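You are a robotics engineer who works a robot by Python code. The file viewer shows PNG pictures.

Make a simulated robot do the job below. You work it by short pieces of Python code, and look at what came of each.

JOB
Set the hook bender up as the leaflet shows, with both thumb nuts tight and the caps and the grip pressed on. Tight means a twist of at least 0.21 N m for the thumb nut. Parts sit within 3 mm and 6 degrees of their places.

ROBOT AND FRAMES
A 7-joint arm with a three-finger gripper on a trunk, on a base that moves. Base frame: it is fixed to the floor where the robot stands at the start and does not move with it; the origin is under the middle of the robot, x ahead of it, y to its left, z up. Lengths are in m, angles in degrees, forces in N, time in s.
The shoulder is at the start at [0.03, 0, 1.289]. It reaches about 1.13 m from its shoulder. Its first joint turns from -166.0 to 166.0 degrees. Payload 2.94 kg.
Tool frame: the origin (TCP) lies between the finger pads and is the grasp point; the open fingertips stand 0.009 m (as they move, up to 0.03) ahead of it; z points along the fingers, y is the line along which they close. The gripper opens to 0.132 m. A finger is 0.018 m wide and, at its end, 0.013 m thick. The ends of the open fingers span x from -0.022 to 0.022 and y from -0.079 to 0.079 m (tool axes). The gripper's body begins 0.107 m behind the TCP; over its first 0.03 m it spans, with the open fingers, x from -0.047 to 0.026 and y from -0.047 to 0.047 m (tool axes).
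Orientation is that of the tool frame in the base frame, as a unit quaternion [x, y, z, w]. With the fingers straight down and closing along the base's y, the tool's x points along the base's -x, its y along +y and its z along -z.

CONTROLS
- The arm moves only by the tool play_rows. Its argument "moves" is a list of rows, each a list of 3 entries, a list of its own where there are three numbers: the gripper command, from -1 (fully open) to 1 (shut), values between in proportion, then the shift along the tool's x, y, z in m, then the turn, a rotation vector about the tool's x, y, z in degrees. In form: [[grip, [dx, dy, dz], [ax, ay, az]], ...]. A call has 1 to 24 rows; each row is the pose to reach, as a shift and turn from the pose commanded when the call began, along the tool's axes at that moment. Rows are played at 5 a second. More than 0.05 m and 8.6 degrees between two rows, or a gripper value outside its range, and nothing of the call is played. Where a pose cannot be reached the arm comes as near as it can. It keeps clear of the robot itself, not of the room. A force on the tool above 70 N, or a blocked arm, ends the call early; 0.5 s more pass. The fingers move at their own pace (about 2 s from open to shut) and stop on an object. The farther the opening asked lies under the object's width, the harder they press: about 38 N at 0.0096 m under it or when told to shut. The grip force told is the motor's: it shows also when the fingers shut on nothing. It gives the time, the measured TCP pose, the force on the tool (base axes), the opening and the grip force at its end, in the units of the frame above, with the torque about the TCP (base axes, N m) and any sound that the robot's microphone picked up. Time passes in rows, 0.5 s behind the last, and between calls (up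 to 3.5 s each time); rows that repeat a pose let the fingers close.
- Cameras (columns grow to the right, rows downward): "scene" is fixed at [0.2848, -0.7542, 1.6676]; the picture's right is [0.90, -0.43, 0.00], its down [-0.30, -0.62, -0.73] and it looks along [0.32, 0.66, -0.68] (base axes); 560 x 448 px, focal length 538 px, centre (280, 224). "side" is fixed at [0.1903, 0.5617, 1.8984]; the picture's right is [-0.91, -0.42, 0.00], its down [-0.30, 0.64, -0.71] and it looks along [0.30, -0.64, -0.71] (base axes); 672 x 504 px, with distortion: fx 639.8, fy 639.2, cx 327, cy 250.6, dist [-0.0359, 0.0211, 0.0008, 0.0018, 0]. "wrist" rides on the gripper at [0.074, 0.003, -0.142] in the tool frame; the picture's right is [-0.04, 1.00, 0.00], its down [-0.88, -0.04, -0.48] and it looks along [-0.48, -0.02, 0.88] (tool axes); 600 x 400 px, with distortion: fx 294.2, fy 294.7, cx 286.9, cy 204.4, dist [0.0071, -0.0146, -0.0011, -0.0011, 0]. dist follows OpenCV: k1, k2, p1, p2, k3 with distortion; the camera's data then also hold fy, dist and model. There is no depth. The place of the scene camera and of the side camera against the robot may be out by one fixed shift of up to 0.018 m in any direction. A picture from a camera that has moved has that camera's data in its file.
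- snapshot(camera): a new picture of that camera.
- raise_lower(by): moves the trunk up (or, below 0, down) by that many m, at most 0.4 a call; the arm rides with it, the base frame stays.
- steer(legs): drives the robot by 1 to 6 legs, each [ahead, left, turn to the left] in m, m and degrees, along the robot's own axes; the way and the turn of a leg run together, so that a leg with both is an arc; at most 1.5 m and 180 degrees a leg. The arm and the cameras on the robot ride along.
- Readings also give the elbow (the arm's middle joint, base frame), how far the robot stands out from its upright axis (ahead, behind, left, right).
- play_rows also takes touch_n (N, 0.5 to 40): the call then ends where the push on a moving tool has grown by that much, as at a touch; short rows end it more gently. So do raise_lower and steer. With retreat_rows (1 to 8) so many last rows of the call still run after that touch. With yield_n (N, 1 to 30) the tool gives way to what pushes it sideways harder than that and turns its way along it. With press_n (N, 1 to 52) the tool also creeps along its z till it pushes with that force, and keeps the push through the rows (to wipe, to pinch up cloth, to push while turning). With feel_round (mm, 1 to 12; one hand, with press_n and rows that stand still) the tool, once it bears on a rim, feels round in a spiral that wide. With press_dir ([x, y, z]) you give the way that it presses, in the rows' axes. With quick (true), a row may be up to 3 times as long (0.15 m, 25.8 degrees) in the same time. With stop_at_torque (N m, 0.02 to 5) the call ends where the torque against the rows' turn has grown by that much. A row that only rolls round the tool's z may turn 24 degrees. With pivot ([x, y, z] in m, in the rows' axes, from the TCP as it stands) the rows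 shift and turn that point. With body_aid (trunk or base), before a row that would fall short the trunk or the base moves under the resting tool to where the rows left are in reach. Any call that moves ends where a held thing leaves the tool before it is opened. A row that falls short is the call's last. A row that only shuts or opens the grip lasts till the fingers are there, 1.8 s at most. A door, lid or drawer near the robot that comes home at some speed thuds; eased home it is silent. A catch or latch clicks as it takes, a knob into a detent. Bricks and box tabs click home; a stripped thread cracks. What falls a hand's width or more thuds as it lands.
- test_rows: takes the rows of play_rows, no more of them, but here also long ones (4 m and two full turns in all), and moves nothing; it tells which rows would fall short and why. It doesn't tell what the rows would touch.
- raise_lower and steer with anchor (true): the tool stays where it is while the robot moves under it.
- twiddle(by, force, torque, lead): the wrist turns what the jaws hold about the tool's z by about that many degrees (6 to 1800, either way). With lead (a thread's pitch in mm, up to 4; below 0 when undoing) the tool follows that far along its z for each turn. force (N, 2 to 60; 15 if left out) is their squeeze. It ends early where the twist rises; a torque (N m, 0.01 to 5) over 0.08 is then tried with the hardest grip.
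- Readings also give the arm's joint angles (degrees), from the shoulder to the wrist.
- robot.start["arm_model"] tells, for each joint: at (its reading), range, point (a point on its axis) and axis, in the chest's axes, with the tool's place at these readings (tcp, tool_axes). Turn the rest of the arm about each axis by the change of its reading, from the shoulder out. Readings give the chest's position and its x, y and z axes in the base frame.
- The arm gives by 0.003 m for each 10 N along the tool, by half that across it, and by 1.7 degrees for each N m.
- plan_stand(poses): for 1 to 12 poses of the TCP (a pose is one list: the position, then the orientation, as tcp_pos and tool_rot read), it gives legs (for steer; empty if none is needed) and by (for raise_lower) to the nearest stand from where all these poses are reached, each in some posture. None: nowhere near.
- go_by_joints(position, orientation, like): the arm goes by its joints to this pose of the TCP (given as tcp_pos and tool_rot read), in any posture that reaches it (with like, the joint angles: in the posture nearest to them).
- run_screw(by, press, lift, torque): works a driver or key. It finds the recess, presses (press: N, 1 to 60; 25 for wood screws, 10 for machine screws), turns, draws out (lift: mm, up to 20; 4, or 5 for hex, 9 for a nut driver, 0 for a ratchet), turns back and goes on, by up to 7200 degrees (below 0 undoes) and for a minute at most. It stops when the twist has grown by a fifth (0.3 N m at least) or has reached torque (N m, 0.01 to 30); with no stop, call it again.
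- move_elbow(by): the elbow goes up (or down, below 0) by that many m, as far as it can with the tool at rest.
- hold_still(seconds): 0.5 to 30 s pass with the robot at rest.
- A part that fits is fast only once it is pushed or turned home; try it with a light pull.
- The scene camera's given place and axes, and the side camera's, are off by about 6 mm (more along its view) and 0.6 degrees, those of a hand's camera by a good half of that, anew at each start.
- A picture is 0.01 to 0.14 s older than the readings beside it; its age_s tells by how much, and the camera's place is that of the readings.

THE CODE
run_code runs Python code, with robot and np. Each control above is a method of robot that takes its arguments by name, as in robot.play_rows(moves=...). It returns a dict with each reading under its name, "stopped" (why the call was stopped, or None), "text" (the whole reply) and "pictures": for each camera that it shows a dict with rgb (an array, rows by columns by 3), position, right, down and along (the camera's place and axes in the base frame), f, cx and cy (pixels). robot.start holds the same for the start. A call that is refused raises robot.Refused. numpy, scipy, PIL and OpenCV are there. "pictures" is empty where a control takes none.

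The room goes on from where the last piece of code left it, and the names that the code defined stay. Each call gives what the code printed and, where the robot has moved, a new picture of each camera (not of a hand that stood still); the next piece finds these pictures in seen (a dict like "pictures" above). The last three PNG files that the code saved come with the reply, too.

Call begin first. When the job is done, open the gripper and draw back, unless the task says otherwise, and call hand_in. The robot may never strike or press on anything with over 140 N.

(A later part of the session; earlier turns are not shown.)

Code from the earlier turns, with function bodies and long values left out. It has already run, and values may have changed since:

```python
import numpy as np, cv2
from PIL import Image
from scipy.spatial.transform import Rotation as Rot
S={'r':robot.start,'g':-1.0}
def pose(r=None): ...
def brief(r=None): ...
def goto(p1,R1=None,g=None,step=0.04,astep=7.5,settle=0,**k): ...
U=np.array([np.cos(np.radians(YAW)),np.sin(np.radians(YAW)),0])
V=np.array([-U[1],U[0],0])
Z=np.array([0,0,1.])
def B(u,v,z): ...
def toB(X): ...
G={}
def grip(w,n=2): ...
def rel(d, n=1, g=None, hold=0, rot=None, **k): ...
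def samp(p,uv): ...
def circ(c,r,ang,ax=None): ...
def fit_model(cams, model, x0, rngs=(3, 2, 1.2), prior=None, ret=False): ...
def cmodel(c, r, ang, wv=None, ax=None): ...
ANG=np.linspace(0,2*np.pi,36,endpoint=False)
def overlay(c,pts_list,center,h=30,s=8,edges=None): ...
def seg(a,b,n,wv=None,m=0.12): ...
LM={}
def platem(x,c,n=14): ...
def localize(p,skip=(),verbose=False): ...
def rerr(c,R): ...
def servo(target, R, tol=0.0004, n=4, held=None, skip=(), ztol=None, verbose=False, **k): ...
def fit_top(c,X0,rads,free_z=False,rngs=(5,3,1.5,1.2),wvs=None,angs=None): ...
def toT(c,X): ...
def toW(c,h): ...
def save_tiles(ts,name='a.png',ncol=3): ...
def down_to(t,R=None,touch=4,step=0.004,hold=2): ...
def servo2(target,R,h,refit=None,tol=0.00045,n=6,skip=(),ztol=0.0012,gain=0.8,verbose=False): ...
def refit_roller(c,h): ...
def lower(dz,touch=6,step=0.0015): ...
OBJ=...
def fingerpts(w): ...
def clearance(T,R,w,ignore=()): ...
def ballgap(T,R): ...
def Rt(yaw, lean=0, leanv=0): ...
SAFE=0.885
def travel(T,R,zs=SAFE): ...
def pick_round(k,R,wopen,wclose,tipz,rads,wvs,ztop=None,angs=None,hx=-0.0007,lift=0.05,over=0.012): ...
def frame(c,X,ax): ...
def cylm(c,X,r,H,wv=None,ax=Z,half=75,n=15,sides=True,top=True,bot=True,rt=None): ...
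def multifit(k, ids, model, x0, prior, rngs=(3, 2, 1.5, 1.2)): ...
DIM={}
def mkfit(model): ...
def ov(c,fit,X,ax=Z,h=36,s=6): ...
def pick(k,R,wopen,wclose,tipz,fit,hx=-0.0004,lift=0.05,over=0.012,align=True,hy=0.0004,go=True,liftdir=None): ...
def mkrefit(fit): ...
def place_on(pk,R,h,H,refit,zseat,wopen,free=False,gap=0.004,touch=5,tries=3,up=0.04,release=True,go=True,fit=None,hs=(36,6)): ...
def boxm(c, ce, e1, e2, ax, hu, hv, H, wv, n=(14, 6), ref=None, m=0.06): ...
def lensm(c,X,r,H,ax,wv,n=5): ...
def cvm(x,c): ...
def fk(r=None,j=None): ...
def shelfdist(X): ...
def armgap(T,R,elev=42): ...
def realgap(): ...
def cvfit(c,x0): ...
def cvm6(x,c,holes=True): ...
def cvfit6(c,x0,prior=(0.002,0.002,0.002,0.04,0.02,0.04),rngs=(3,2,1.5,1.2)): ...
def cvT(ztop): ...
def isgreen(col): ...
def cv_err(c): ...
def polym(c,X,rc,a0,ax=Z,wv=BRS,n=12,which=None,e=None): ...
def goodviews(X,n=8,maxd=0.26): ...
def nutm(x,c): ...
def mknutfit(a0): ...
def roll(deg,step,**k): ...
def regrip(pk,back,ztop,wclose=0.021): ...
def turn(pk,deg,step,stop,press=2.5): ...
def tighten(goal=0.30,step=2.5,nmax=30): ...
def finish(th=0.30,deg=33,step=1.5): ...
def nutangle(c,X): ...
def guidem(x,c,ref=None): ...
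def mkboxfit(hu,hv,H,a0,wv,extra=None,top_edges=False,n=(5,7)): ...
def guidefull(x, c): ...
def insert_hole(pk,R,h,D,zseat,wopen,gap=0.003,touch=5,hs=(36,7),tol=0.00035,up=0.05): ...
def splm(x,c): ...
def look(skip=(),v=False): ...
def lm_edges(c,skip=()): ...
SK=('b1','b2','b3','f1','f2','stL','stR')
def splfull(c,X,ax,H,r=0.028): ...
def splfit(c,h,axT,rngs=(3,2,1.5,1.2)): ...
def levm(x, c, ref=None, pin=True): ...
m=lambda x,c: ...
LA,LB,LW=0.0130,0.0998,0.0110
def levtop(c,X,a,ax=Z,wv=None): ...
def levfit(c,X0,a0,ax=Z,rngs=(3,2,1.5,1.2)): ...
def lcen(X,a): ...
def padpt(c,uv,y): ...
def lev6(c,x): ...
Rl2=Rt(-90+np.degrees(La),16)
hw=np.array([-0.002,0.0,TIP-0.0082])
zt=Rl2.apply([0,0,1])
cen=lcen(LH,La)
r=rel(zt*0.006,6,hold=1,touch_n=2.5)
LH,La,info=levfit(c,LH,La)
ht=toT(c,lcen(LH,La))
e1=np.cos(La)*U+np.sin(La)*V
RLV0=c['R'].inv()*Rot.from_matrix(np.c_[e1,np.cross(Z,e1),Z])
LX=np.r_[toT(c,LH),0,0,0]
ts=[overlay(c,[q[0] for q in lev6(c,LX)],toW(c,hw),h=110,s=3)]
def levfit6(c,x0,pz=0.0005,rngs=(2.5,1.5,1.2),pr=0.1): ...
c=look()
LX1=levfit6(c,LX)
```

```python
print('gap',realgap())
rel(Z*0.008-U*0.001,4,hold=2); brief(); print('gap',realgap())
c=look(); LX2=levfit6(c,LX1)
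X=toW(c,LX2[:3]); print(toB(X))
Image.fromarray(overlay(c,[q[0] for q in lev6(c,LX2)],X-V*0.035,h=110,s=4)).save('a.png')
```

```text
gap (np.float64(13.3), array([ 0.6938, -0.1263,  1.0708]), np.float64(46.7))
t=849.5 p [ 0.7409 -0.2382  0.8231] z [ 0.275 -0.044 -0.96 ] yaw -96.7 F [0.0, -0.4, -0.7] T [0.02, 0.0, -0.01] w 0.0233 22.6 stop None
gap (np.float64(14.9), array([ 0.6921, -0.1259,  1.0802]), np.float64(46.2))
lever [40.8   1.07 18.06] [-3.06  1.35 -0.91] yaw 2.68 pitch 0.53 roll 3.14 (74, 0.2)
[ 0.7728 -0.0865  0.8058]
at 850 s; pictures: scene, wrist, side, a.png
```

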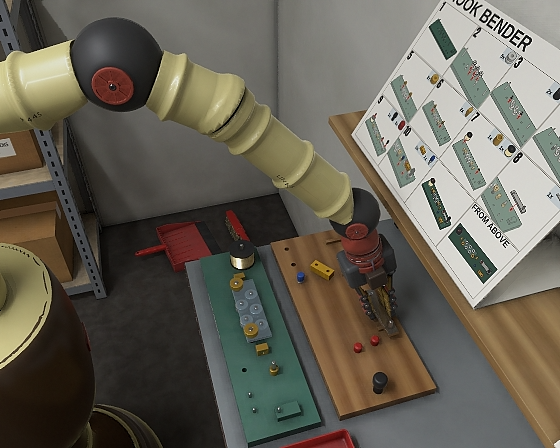

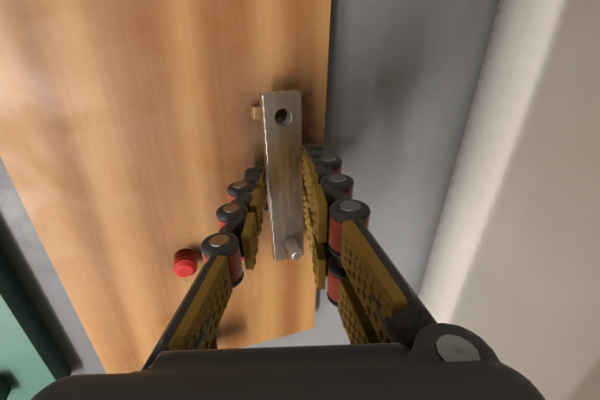

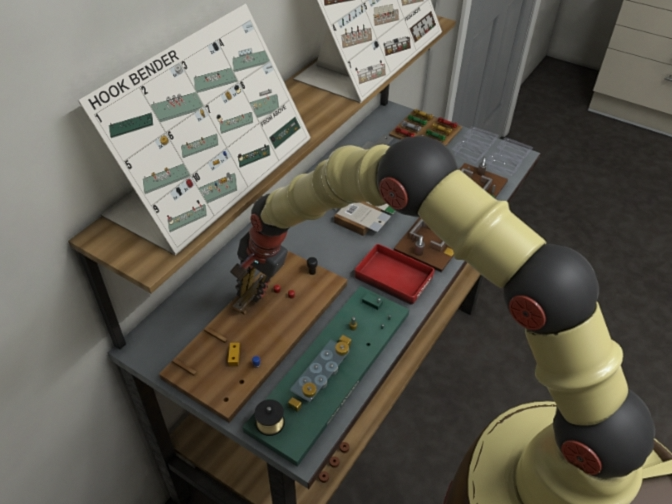

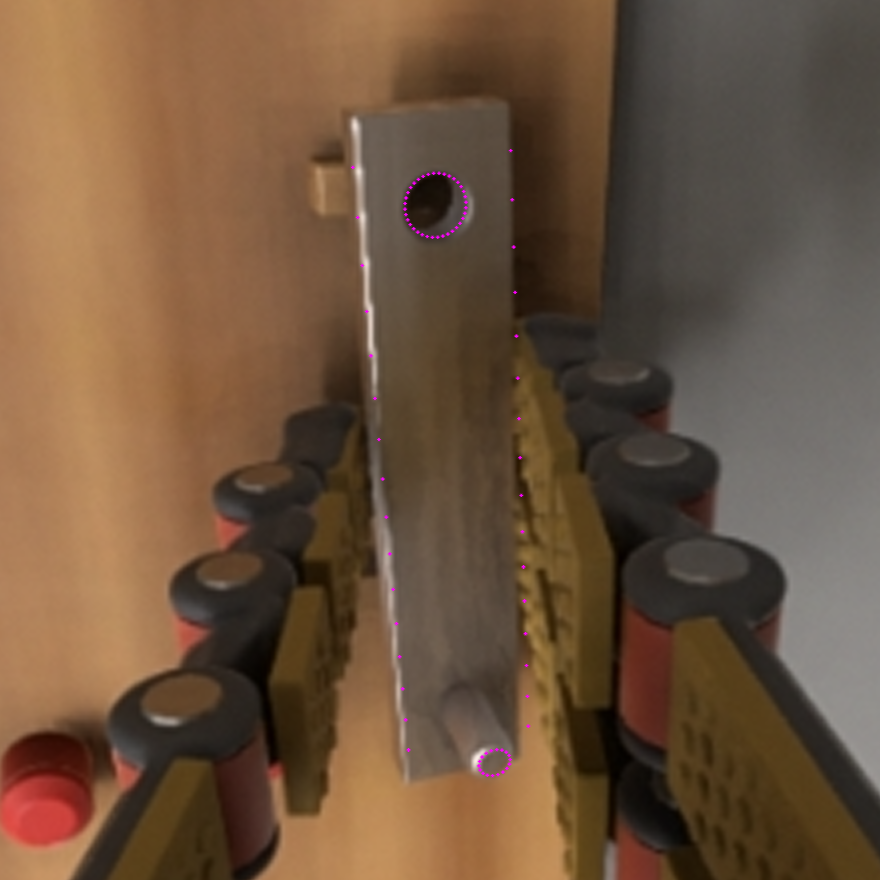

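```python
rel(Z*0.04-U*0.014,6,hold=1); brief(); print('gap',realgap())
rel(Z*0.01-U*0.06,6,hold=2); brief(); print('gap',realgap())
c=look(); LX3=levfit6(c,LX2,rngs=(3,2.5,1.5,1.2))
X=toW(c,LX3[:3]); print(toB(X))
Image.fromarray(overlay(c,[q[0] for q in lev6(c,LX3)],X-V*0.035,h=110,s=4)).save('a.png')
```

```text
t=851.1 p [ 0.727  -0.2372  0.8634] z [ 0.275 -0.044 -0.96 ] yaw -96.7 F [-0.5, 0.3, -1.0] T [-0.06, 0.0, 0.02] w 0.0233 22.5 stop None
gap (np.float64(34.1), array([ 0.6785, -0.1269,  1.1206]), np.float64(44.4))
t=853.0 p [ 0.6665 -0.2269  0.8747] z [ 0.272 -0.044 -0.961] yaw -96.6 F [-1.2, 0.9, -0.5] T [0.0, 0.01, 0.01] w 0.0233 23.3 stop None
gap (np.float64(95.8), array([ 0.617 , -0.1255,  1.1319]), np.float64(48.7))
lever [41.2   1.09 18.44] [-2.41  1.09 -0.01] yaw 1.76 pitch 0.64 roll 2.39 (65, 0.14)
[ 0.6984 -0.0852  0.8554]
at 853 s; pictures: scene, wrist, side, a.png
```

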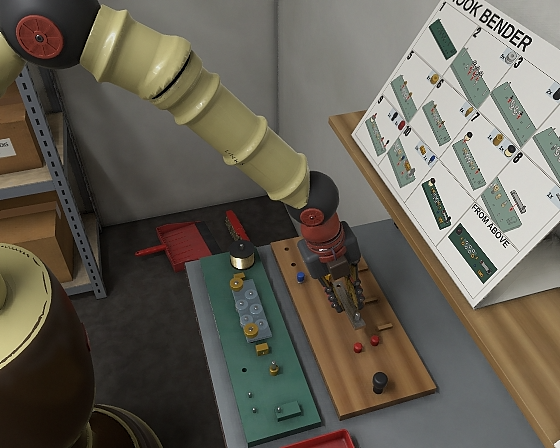

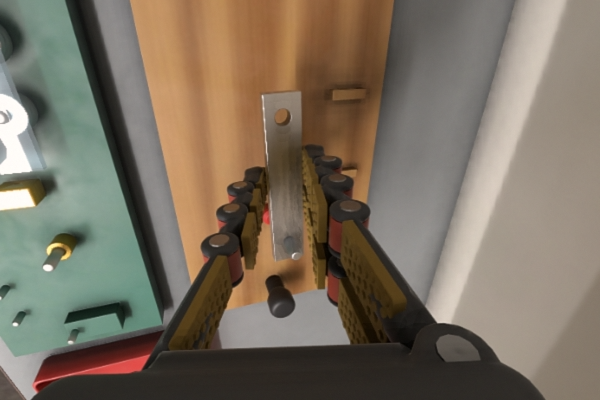

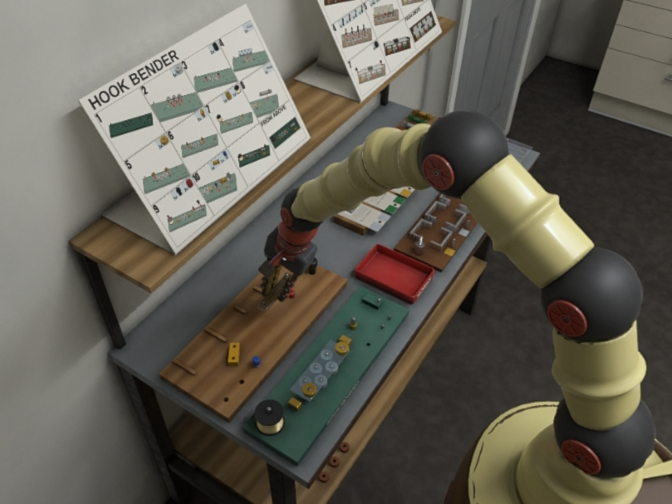

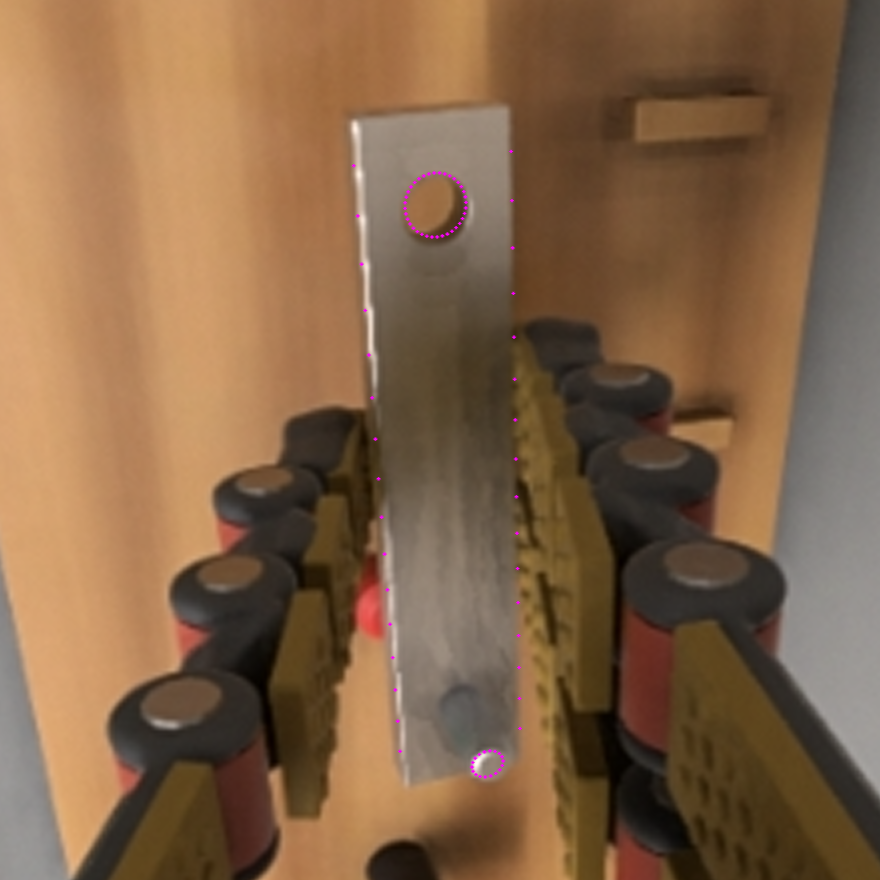

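```python
def levR(x,yaw=0.0):
    a=np.radians(yaw); e1=np.cos(a)*U+np.sin(a)*V; e2=np.cross(Z,e1)
    return Rot.from_matrix(np.c_[e1,e2,Z])*(Rot.from_rotvec(x[3:6])*RLV0).inv()
Rp=levR(LX3); piv=LM['piv'][1]
print(Rp.as_matrix().round(3))
hl=LX3[:3]
Tf=np.r_[piv[:2],0.803]-Rp.apply(hl)
for k in list(OBJ):
    if k.startswith('lv'): OBJ.pop(k)
OBJ['rest1']=(np.array([0.527,-0.2695]),0.0125,0.7947); OBJ['rest2']=(np.array([0.548,-0.2695]),0.0125,0.7947)
print(toB(Tf),clearance(Tf,Rp,0.0233),clearance(Tf,Rp,0.034))
T1=Tf+Z*0.045
goto(np.r_[T1[:2],0.875],Rp,step=0.025)
goto(T1,Rp,step=0.01,settle=2); brief()
c=look(v=True); print(c['info'],c['used']); LX4=levfit6(c,LX3)
X=toW(c,LX4[:3]); print(toB(X))
Image.fromarray(overlay(c,[q[0] for q in lev6(c,LX4)]+[circ(piv,0.003,ANG[::2])],X-V*0.035,h=110,s=4)).save('a.png')
```

```text
[[ 0.148  0.961  0.232]
 [ 0.989 -0.138 -0.057]
 [-0.023  0.238 -0.971]]
[ 0.5317 -0.226   0.8216] (np.float64(8.5), 'rest2', np.float64(7.3)) (np.float64(9.6), 'rest2', np.float64(6.1))
t=855.9 p [ 0.4951 -0.3025  0.8668] z [ 0.235 -0.054 -0.97 ] yaw -98.2 F [0.4, -0.2, -1.1] T [0.06, -0.02, 0.0] w 0.0233 22.4 stop None
(76, 0.17, [0.27, 0.95, -0.43], [-0.01, -0.02, 0.01]) ['GR', 'plate', 'rnd', 'y1', 'y2']
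(76, 0.17, [0.27, 0.95, -0.43], [-0.01, -0.02, 0.01]) ['GR', 'plate', 'rnd', 'y1', 'y2']
lever [40.08  1.12 18.49] [-2.36  2.45  0.04] yaw 0.33 pitch 1.45 roll 0.18 (73, 0.15)
[ 0.5388 -0.1856  0.8479]
at 856 s; pictures: scene, wrist, side, a.png
```

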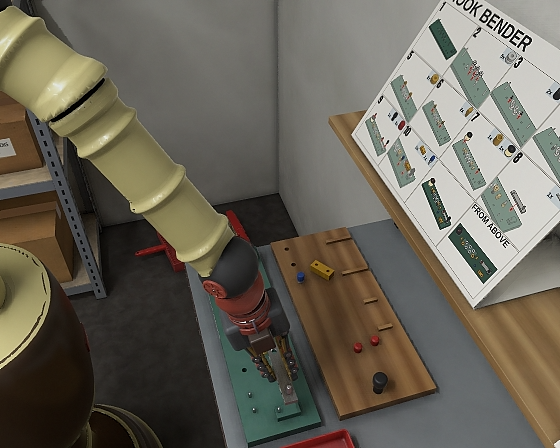

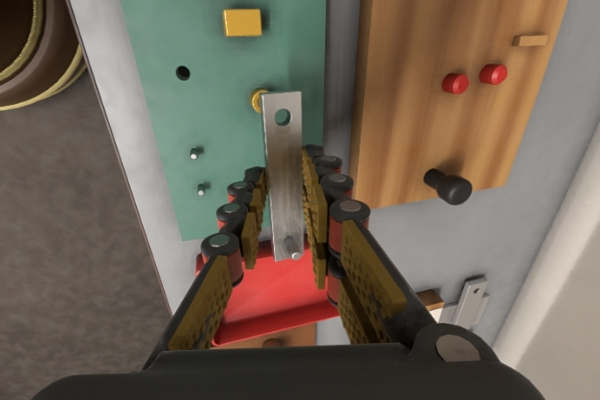

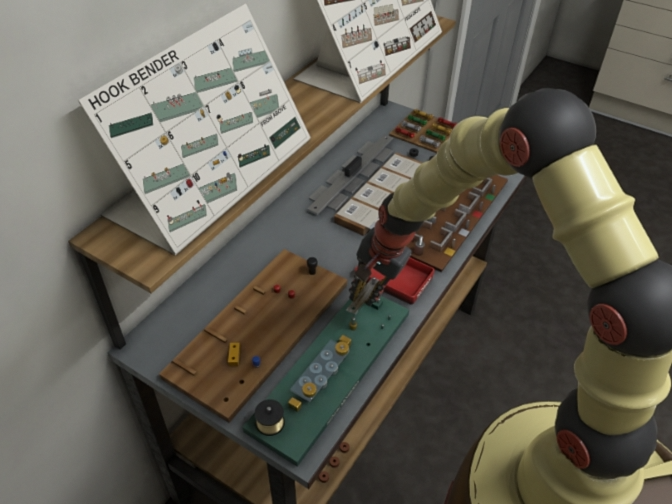

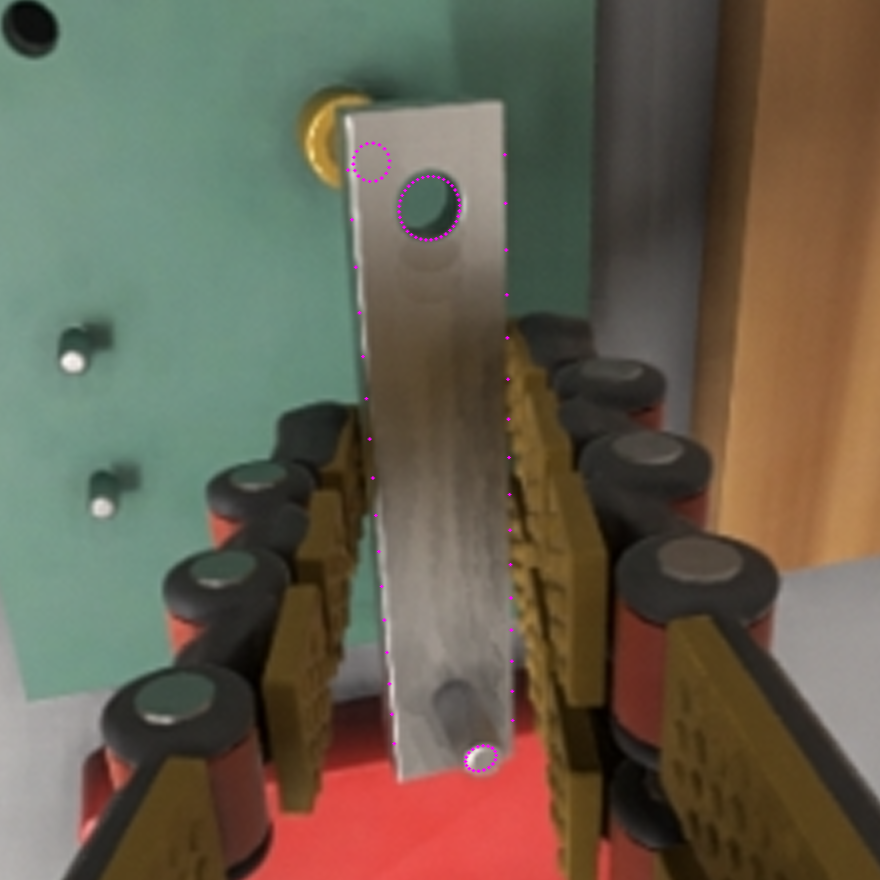

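```python
ts=[]
for x in (LX,LX1,LX3,LX4):
    ts.append(overlay(c,[lev6(c,x)[2][0]],toW(c,LX3[:3]),h=16,s=14))
ts.append(overlay(c,[],toW(c,LX3[:3]),h=16,s=14))
save_tiles(ts)
print(LA,LB,LW)
```

```text
0.013 0.0998 0.011
at 856 s; pictures: a.png
```

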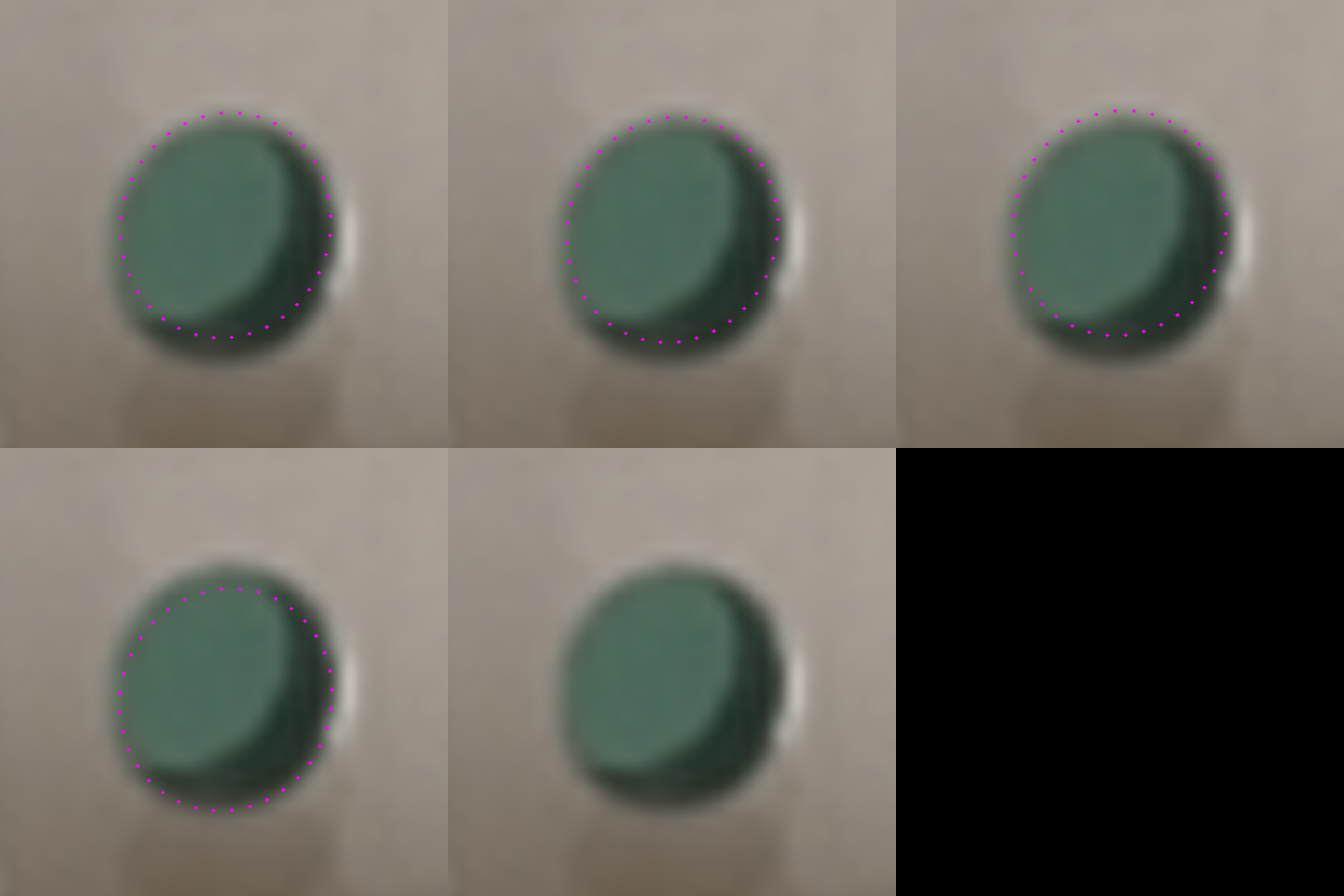

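```python
def lev6(c,x):
    X=toW(c,x[:3]); Rr=c['R']*Rot.from_rotvec(x[3:6])*RLV0; e1,e2,ax=Rr.as_matrix().T
    return [seg(X+e1*LW-e2*LB,X+e1*LW+e2*LA,16,None,0.06),seg(X-e1*LW+e2*LA,X-e1*LW-e2*LB,16,None,0.06),cmodel(X,0.00465,ANG,None,(e1,e2)),cmodel(X-e2*0.0839+ax*0.0186,0.0028,ANG[::2],None,(e1,e2))]
x0=(LX3+LX4)/2
LX5=levfit6(c,x0,rngs=(1.5,1.2,1.0))
ts=[overlay(c,[lev6(c,LX5)[2][0]],toW(c,LX5[:3]),h=16,s=14)]
Rp=levR(LX5); hl=LX5[:3].copy()
t=piv+Z*(0.008+0.005)
rel(t+Z*0.004-toW(c,hl),4,hold=2,touch_n=4)
c,_=servo2(t,Rp,hl,None,skip=('piv','stop'),tol=0.00035,n=8,verbose=True)
print(c['info'],c['used']); LX6=levfit6(c,LX5,rngs=(1.5,1.2,1.0))
ts.append(overlay(c,[lev6(c,LX5)[2][0],circ(piv,0.003,ANG[::2])],toW(c,LX5[:3]),h=16,s=14))
ts.append(overlay(c,[],toW(c,LX5[:3]),h=16,s=14))
save_tiles(ts)
```

```text
lever [40.51  1.06 18.53] [-1.84  1.71 -0.04] yaw 0.21 pitch 0.72 roll -0.34 (84, 0.14)
  servo [-0.4  -1.09 -2.06] [40.51  1.06 18.53] [-0.37 -0.5  -0.15] (76, 0.18)
  servo [ 0.11  0.47 -0.7 ] [40.51  1.06 18.53] [-0.2  -0.18 -0.15] (74, 0.16)
  servo [-0.55 -0.31 -0.28] [40.51  1.06 18.53] [-0.22 -0.18 -0.14] (76, 0.18)
  servo [-0.5   0.05 -0.05] [40.51  1.06 18.53] [-0.22 -0.18 -0.13] (75, 0.17)
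  servo [ 0.15  0.2  -0.83] [40.51  1.06 18.53] [-0.19 -0.21 -0.14] (75, 0.17)
servo end 4 [ 0.15  0.2  -0.83] h [40.51  1.06 18.53] [-0.19 -0.21 -0.14] (75, 0.17)
(75, 0.17, [-0.21, 0.79, -0.23], [-0.02, 0.0, 0.06]) ['GR', 'plate', 'rnd', 'y1', 'y2']
lever [40.38  1.1  18.7 ] [-1.58  1.72  0.02] yaw 0.09 pitch 0.19 roll -0.49 (86, 0.11)
at 860 s; pictures: scene, wrist, side, a.png
```

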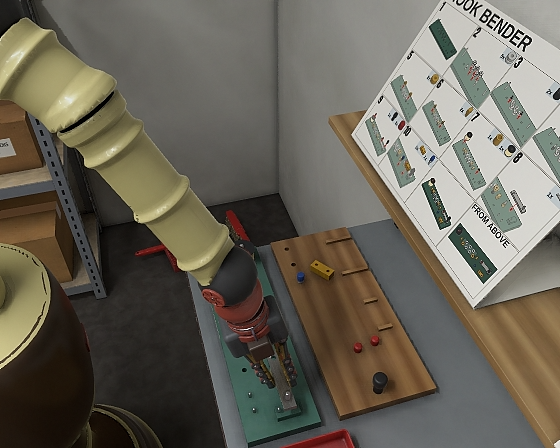

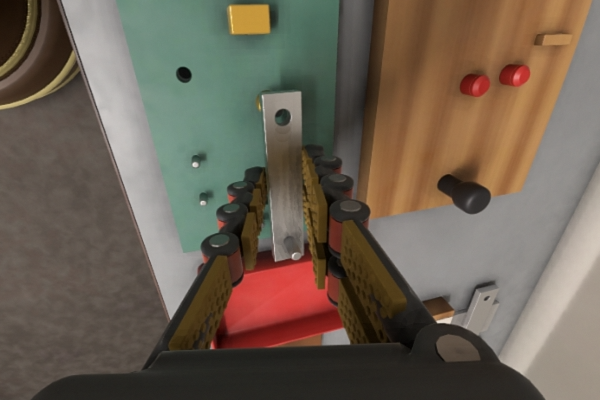

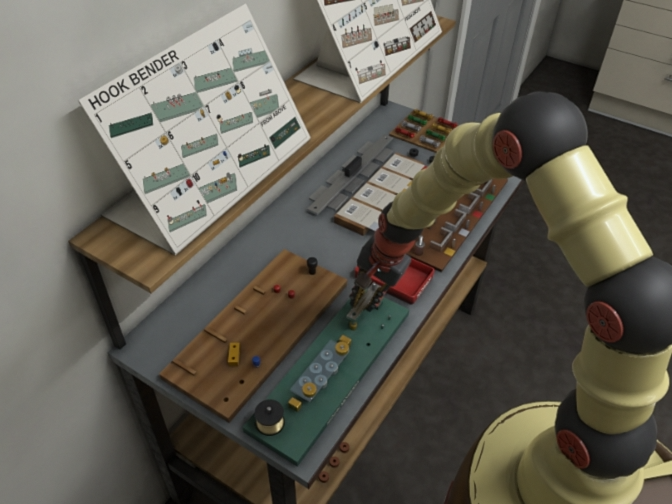

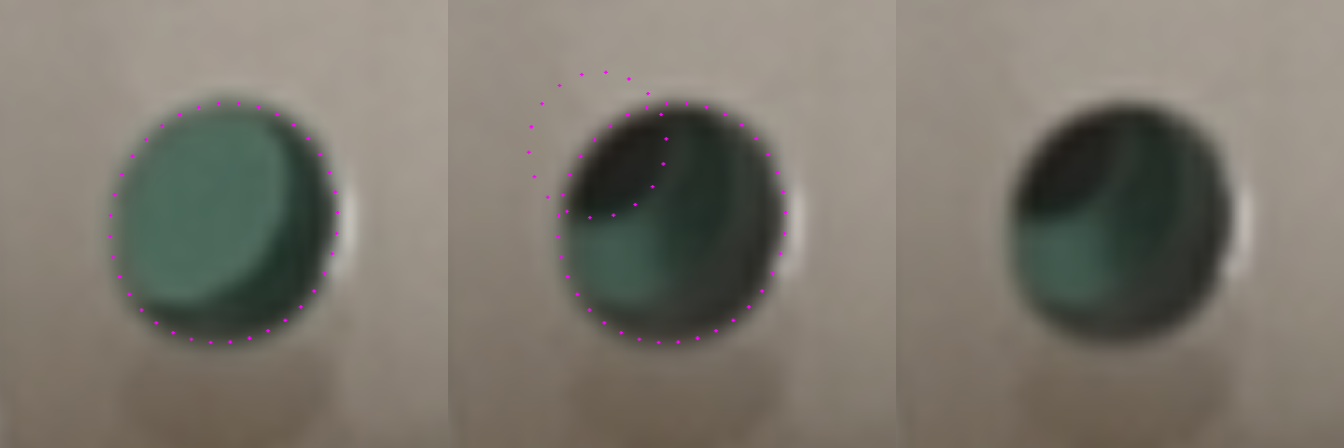

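```python
st=lower(0.011,touch=4,step=0.001)
c=look(('piv','stop')); LX6=levfit6(c,LX5,rngs=(1.5,1.2,1.0)); X=toW(c,LX6[:3]); print(toB(X),(toB(X-piv)*1000).round(2))
ts=[overlay(c,[lev6(c,LX6)[2][0],circ(piv,0.003,ANG[::2])],toW(c,LX5[:3]),h=16,s=14),overlay(c,[],toW(c,LX5[:3]),h=16,s=14)]
save_tiles(ts)
```

```text
lower 11.0 free z 0.8358 F [-0.5, 2.25, -1.23] T [0.05, 0.04, 0.02] w 0.0233 [] None
lever [40.42  1.08 18.78] [-1.52  1.63  0.01] yaw 0.19 pitch 0.19 roll -0.50 (81, 0.12)
[ 0.5374 -0.1856  0.8171] [ 0.15 -0.38  2.41]
at 863 s; pictures: scene, wrist, side, a.png
```

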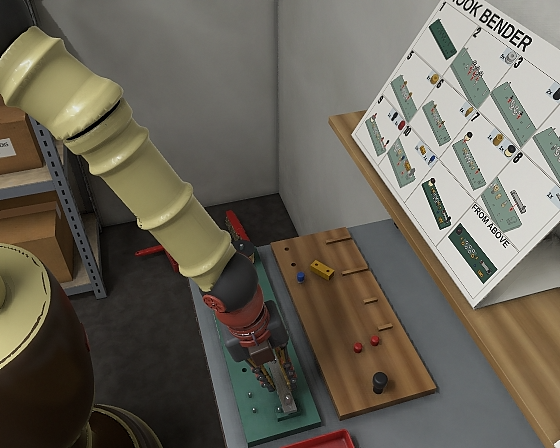

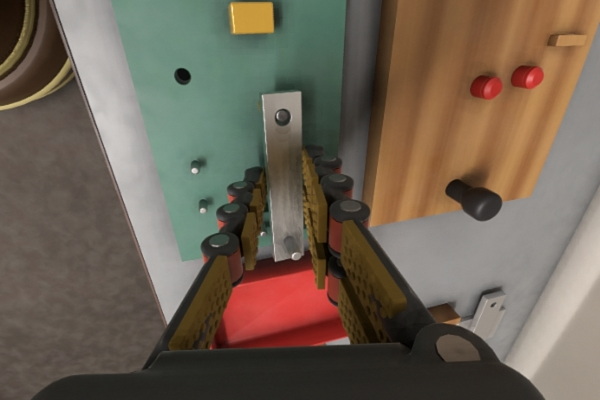

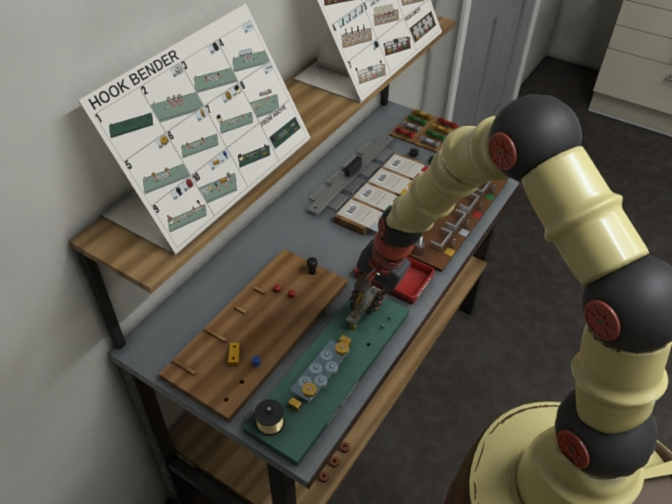

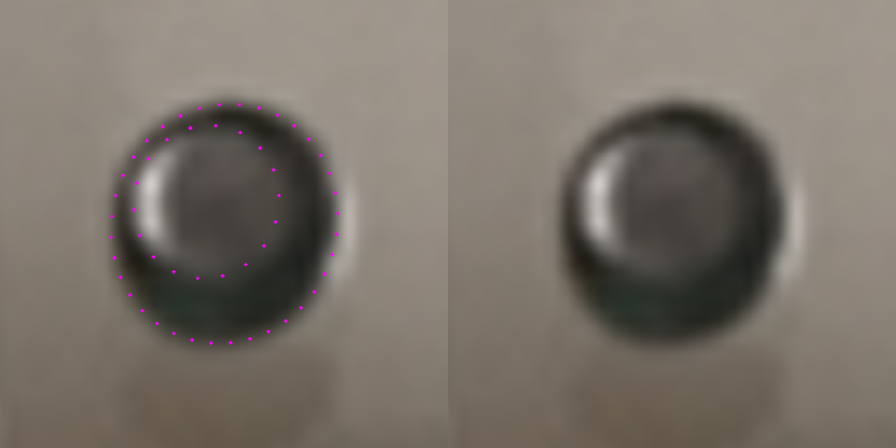

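```python
st=lower(0.009,touch=4,step=0.001)
c=look(('piv','stop')); LX6=levfit6(c,LX5,rngs=(1.5,1.2,1.0)); X=toW(c,LX6[:3]); print(toB(X),(toB(X-piv)*1000).round(2))
if not st:
    st=lower(X[2]-0.803+0.002,touch=4,step=0.0008)
    c=look(('piv','stop')); LX6=levfit6(c,LX5,rngs=(1.5,1.2,1.0)); X=toW(c,LX6[:3]); print(toB(X),(toB(X-piv)*1000).round(2))
Image.fromarray(overlay(c,[q[0] for q in lev6(c,LX6)]+[circ(piv,0.003,ANG[::2]),circ(LM['stop'][1],0.002,ANG[::2])],X-V*0.035,h=110,s=4)).save('a.png')
```

```text
lower 9.0 free z 0.8265 F [-0.04, 0.86, -1.03] T [-0.02, 0.02, 0.06] w 0.0233 [] None
lever [40.61  1.12 18.6 ] [-1.59  1.56  0.03] yaw 0.07 pitch 0.14 roll -0.47 (76, 0.1)
[ 0.5372 -0.1854  0.8076] [-0.06 -0.2  -7.07]
lower 6.6 touch z 0.8224 F [-0.8, 1.5, -0.1] T [0.12, -0.06, 0.02] w 0.0233 [] stopped in row 10: the force on the tool changed by as much as was asked; the commanded pose now lies on the row's line, as far along as the tool got
lever [40.61  1.09 18.46] [-1.65  1.69  0.02] yaw 0.19 pitch 0.35 roll -0.35 (73, 0.12)
[ 0.5374 -0.1854  0.8033] [  0.16  -0.15 -11.39]
at 868 s; pictures: scene, wrist, side, a.png
```

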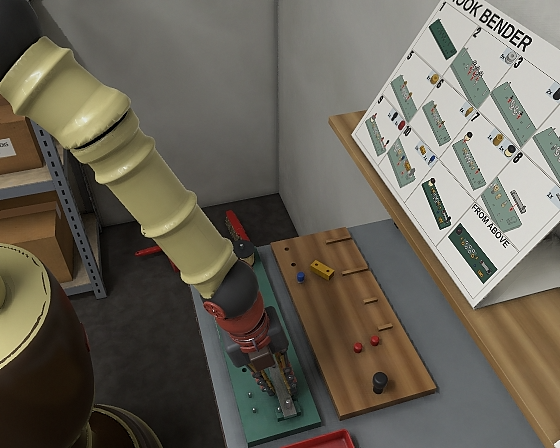

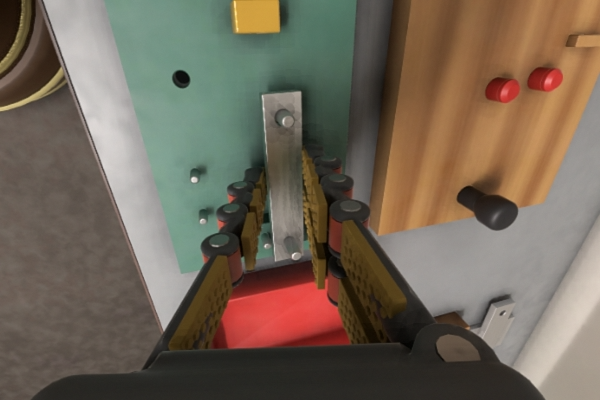

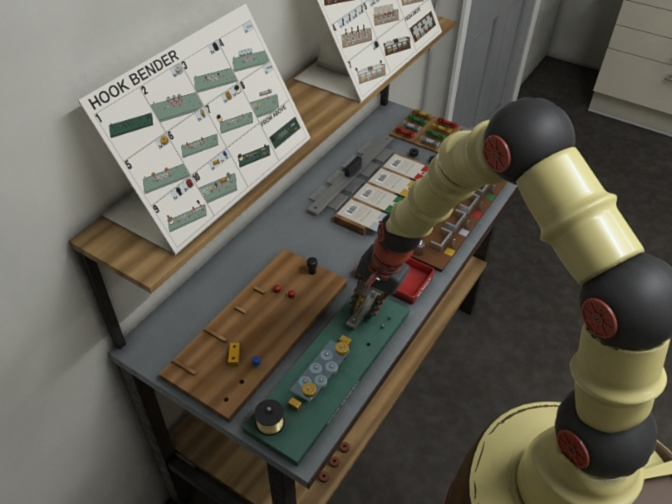

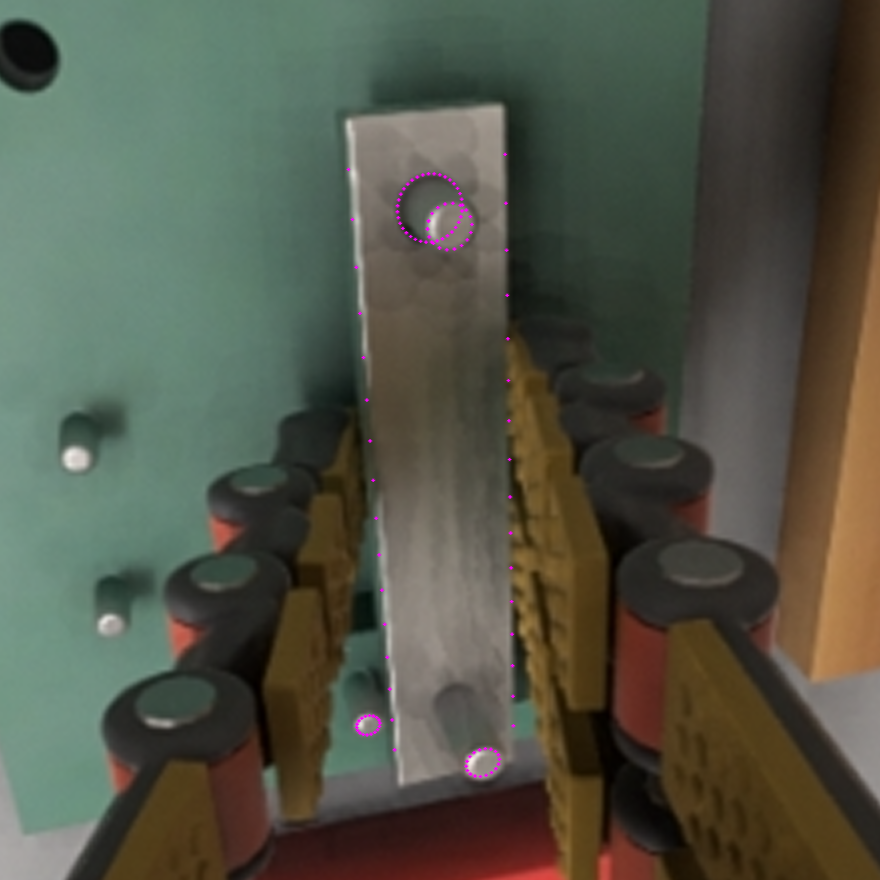

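```python
grip(0.036,3); brief()
p,R=pose()
rel(Z*0.05-U*0.005,6,hold=2); brief()
c=look(('piv',)); print(c['info'],c['used'])
def levW(c,x):
    # x: hole top centre (3), yaw
    X=np.array(x[:3]); a=x[3]; e1=np.cos(a)*U+np.sin(a)*V; e2=np.cross(Z,e1)
    return [seg(X+e1*LW-e2*LB,X+e1*LW+e2*LA,16,None,0.06),seg(X-e1*LW+e2*LA,X-e1*LW-e2*LB,16,None,0.06),seg(X+e1*LW+e2*LA,X-e1*LW+e2*LA,6,None,0.15),cmodel(X-e2*0.0839+Z*0.0186,0.0028,ANG[::2],None,(e1,e2))]
xw,info=fit_model([c],lambda x,cc:levW(cc,x),np.r_[piv[:2],0.803,0.002],rngs=(2.5,1.5,1.2),prior=[0.002,0.002,0.0005,0.02]); print(toB(xw[:3]),np.degrees(xw[3]),info)
Image.fromarray(overlay(c,[q[0] for q in levW(c,xw)],xw[:3]-V*0.04,h=90,s=5)).save('a.png')
```

```text
t=869.3 p [ 0.4935 -0.3008  0.8219] z [ 0.236 -0.061 -0.97 ] yaw -98.3 F [0.3, -0.6, 0.5] T [0.03, 0.01, -0.02] w 0.0361 0.0 stop None
t=871.1 p [ 0.4906 -0.3011  0.8713] z [ 0.235 -0.06  -0.97 ] yaw -98.3 F [0.4, -0.7, -0.2] T [-0.01, -0.05, -0.01] w 0.0361 0.1 stop None
(90, 0.15, [-0.84, 0.62, 0.43], [-0.01, 0.02, 0.03]) ['GR', 'plate', 'rnd', 'stop', 'y1', 'y2']
[ 0.5383 -0.1861  0.8011] -0.23810327977581386 (56, 0.25)
at 871 s; pictures: scene, wrist, side, a.png
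```

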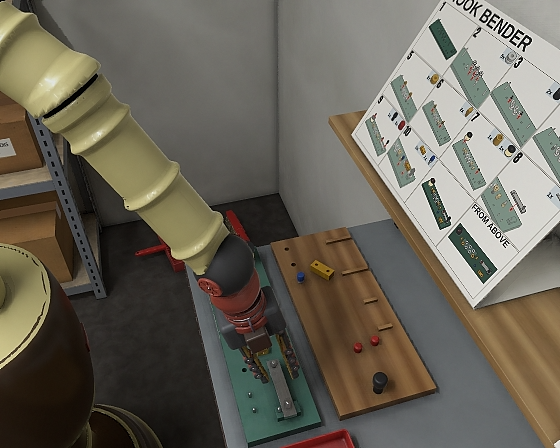

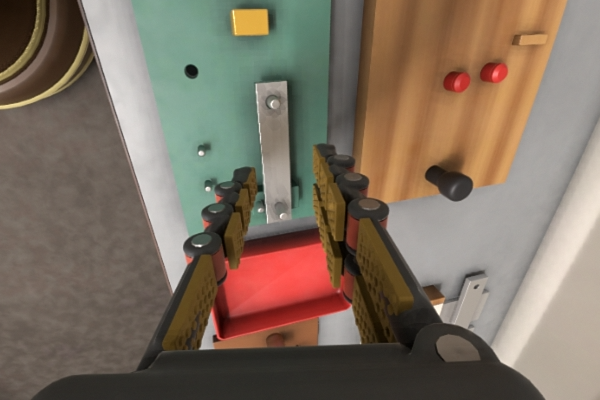

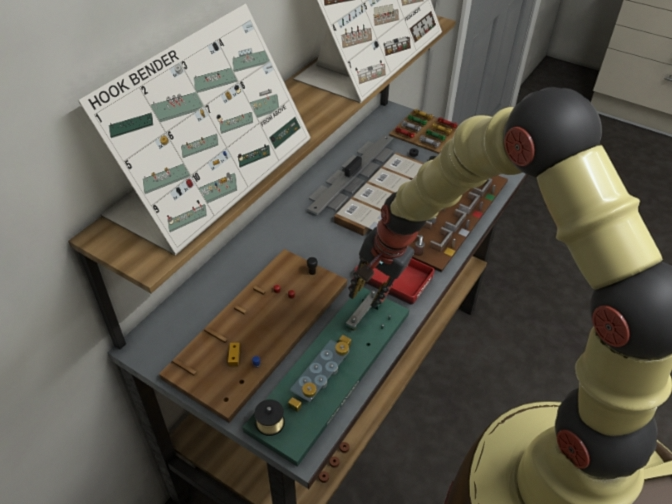

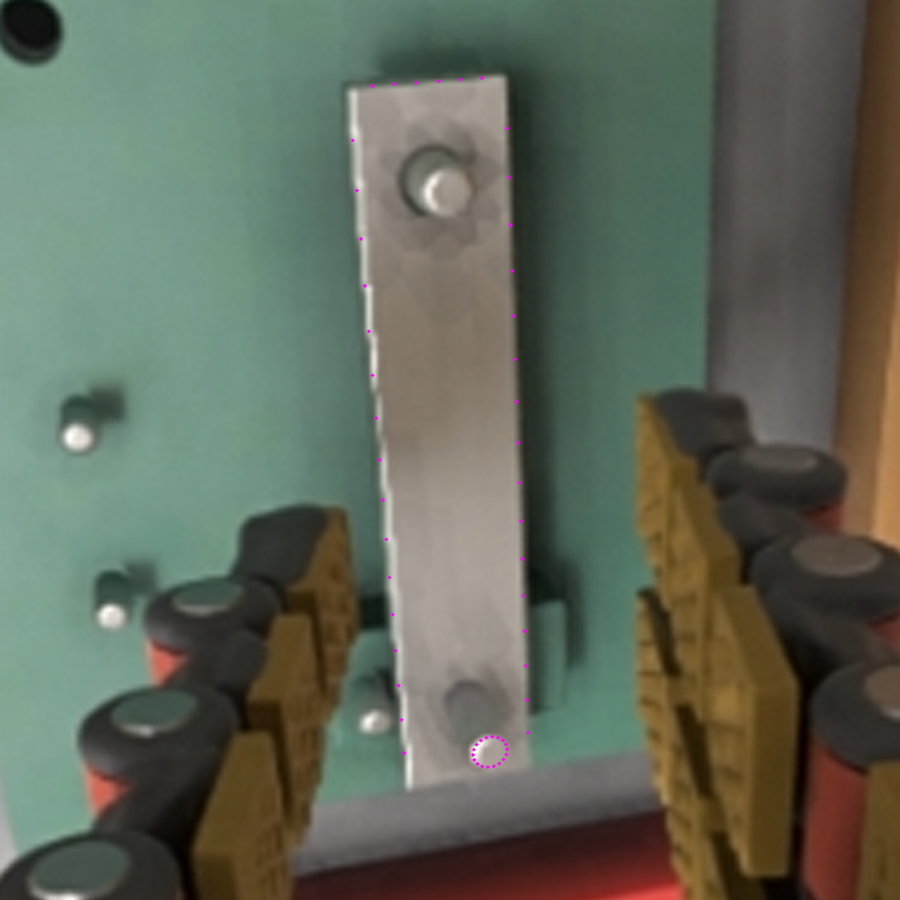

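```python
KV=[c]
OBJ['lvp']=(np.array([0.5375,-0.269]),0.004,0.822)
for i,vv in enumerate(np.linspace(-0.183,-0.274,8)): OBJ['lv%d'%i]=(np.array([0.5373,vv]),0.012,0.8035)
for (u_,v_,z_,yw,ln) in [(0.60,-0.30,0.875,-90,0),(0.66,-0.30,0.875,-90,0),(0.62,-0.25,0.875,-45,0),(0.60,-0.23,0.875,0,0),(0.55,-0.24,0.87,0,0)]:
    T=B(u_,v_,z_); R=Rt(yw,ln); print(ballgap(T,R),clearance(T,R,0.036))
    goto(T,R,settle=3); c=look(('piv',)); print(c['info'],c['used']); KV.append(c)
ts=[overlay(c,[],G['grip']-Z*0.018,h=45,s=5) for c in KV]
save_tiles(ts,'a.png')
lp=B(0.5375,-0.269,0.8216)
ts=[overlay(c,[circ(lp,0.003,ANG[::2])],lp,h=20,s=10) for c in KV]
save_tiles(ts,'b.png')
```

```text
116.4 (np.float64(33.6), 'lvp', np.float64(66.0))
(52, 0.17, [-0.46, 0.54, 0.52], [0.02, 0.02, -0.01]) ['plate', 'stop', 'y1', 'y2']
61.4 (np.float64(27.6), 'grip', np.float64(66.0))
(44, 0.11, [-0.29, 0.79, 0.41], [0.03, 0.02, -0.03]) ['plate', 'stop', 'y1', 'y2']
97.6 (np.float64(43.0), 'lv6', np.float64(66.0))
(48, 0.2, [-1.5, 1.03, -0.45], [0.03, 0.03, -0.01]) ['plate', 'stop', 'y2']
116.4 (np.float64(38.7), 'Ppiv', np.float64(66.0))
(78, 0.17, [-0.11, 0.47, -0.05], [0.01, 0.02, -0.03]) ['GR', 'NR', 'plate', 'stop']
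163.2 (np.float64(19.5), 'lvp', np.float64(61.0))
(142, 0.14, [-0.57, 0.27, 0.06], [0.01, 0.0, -0.05]) ['GR', 'NR', 'plate', 'rnd', 'stop', 'y1', 'y2']
at 880 s; pictures: scene, wrist, side, a.png, b.png
```

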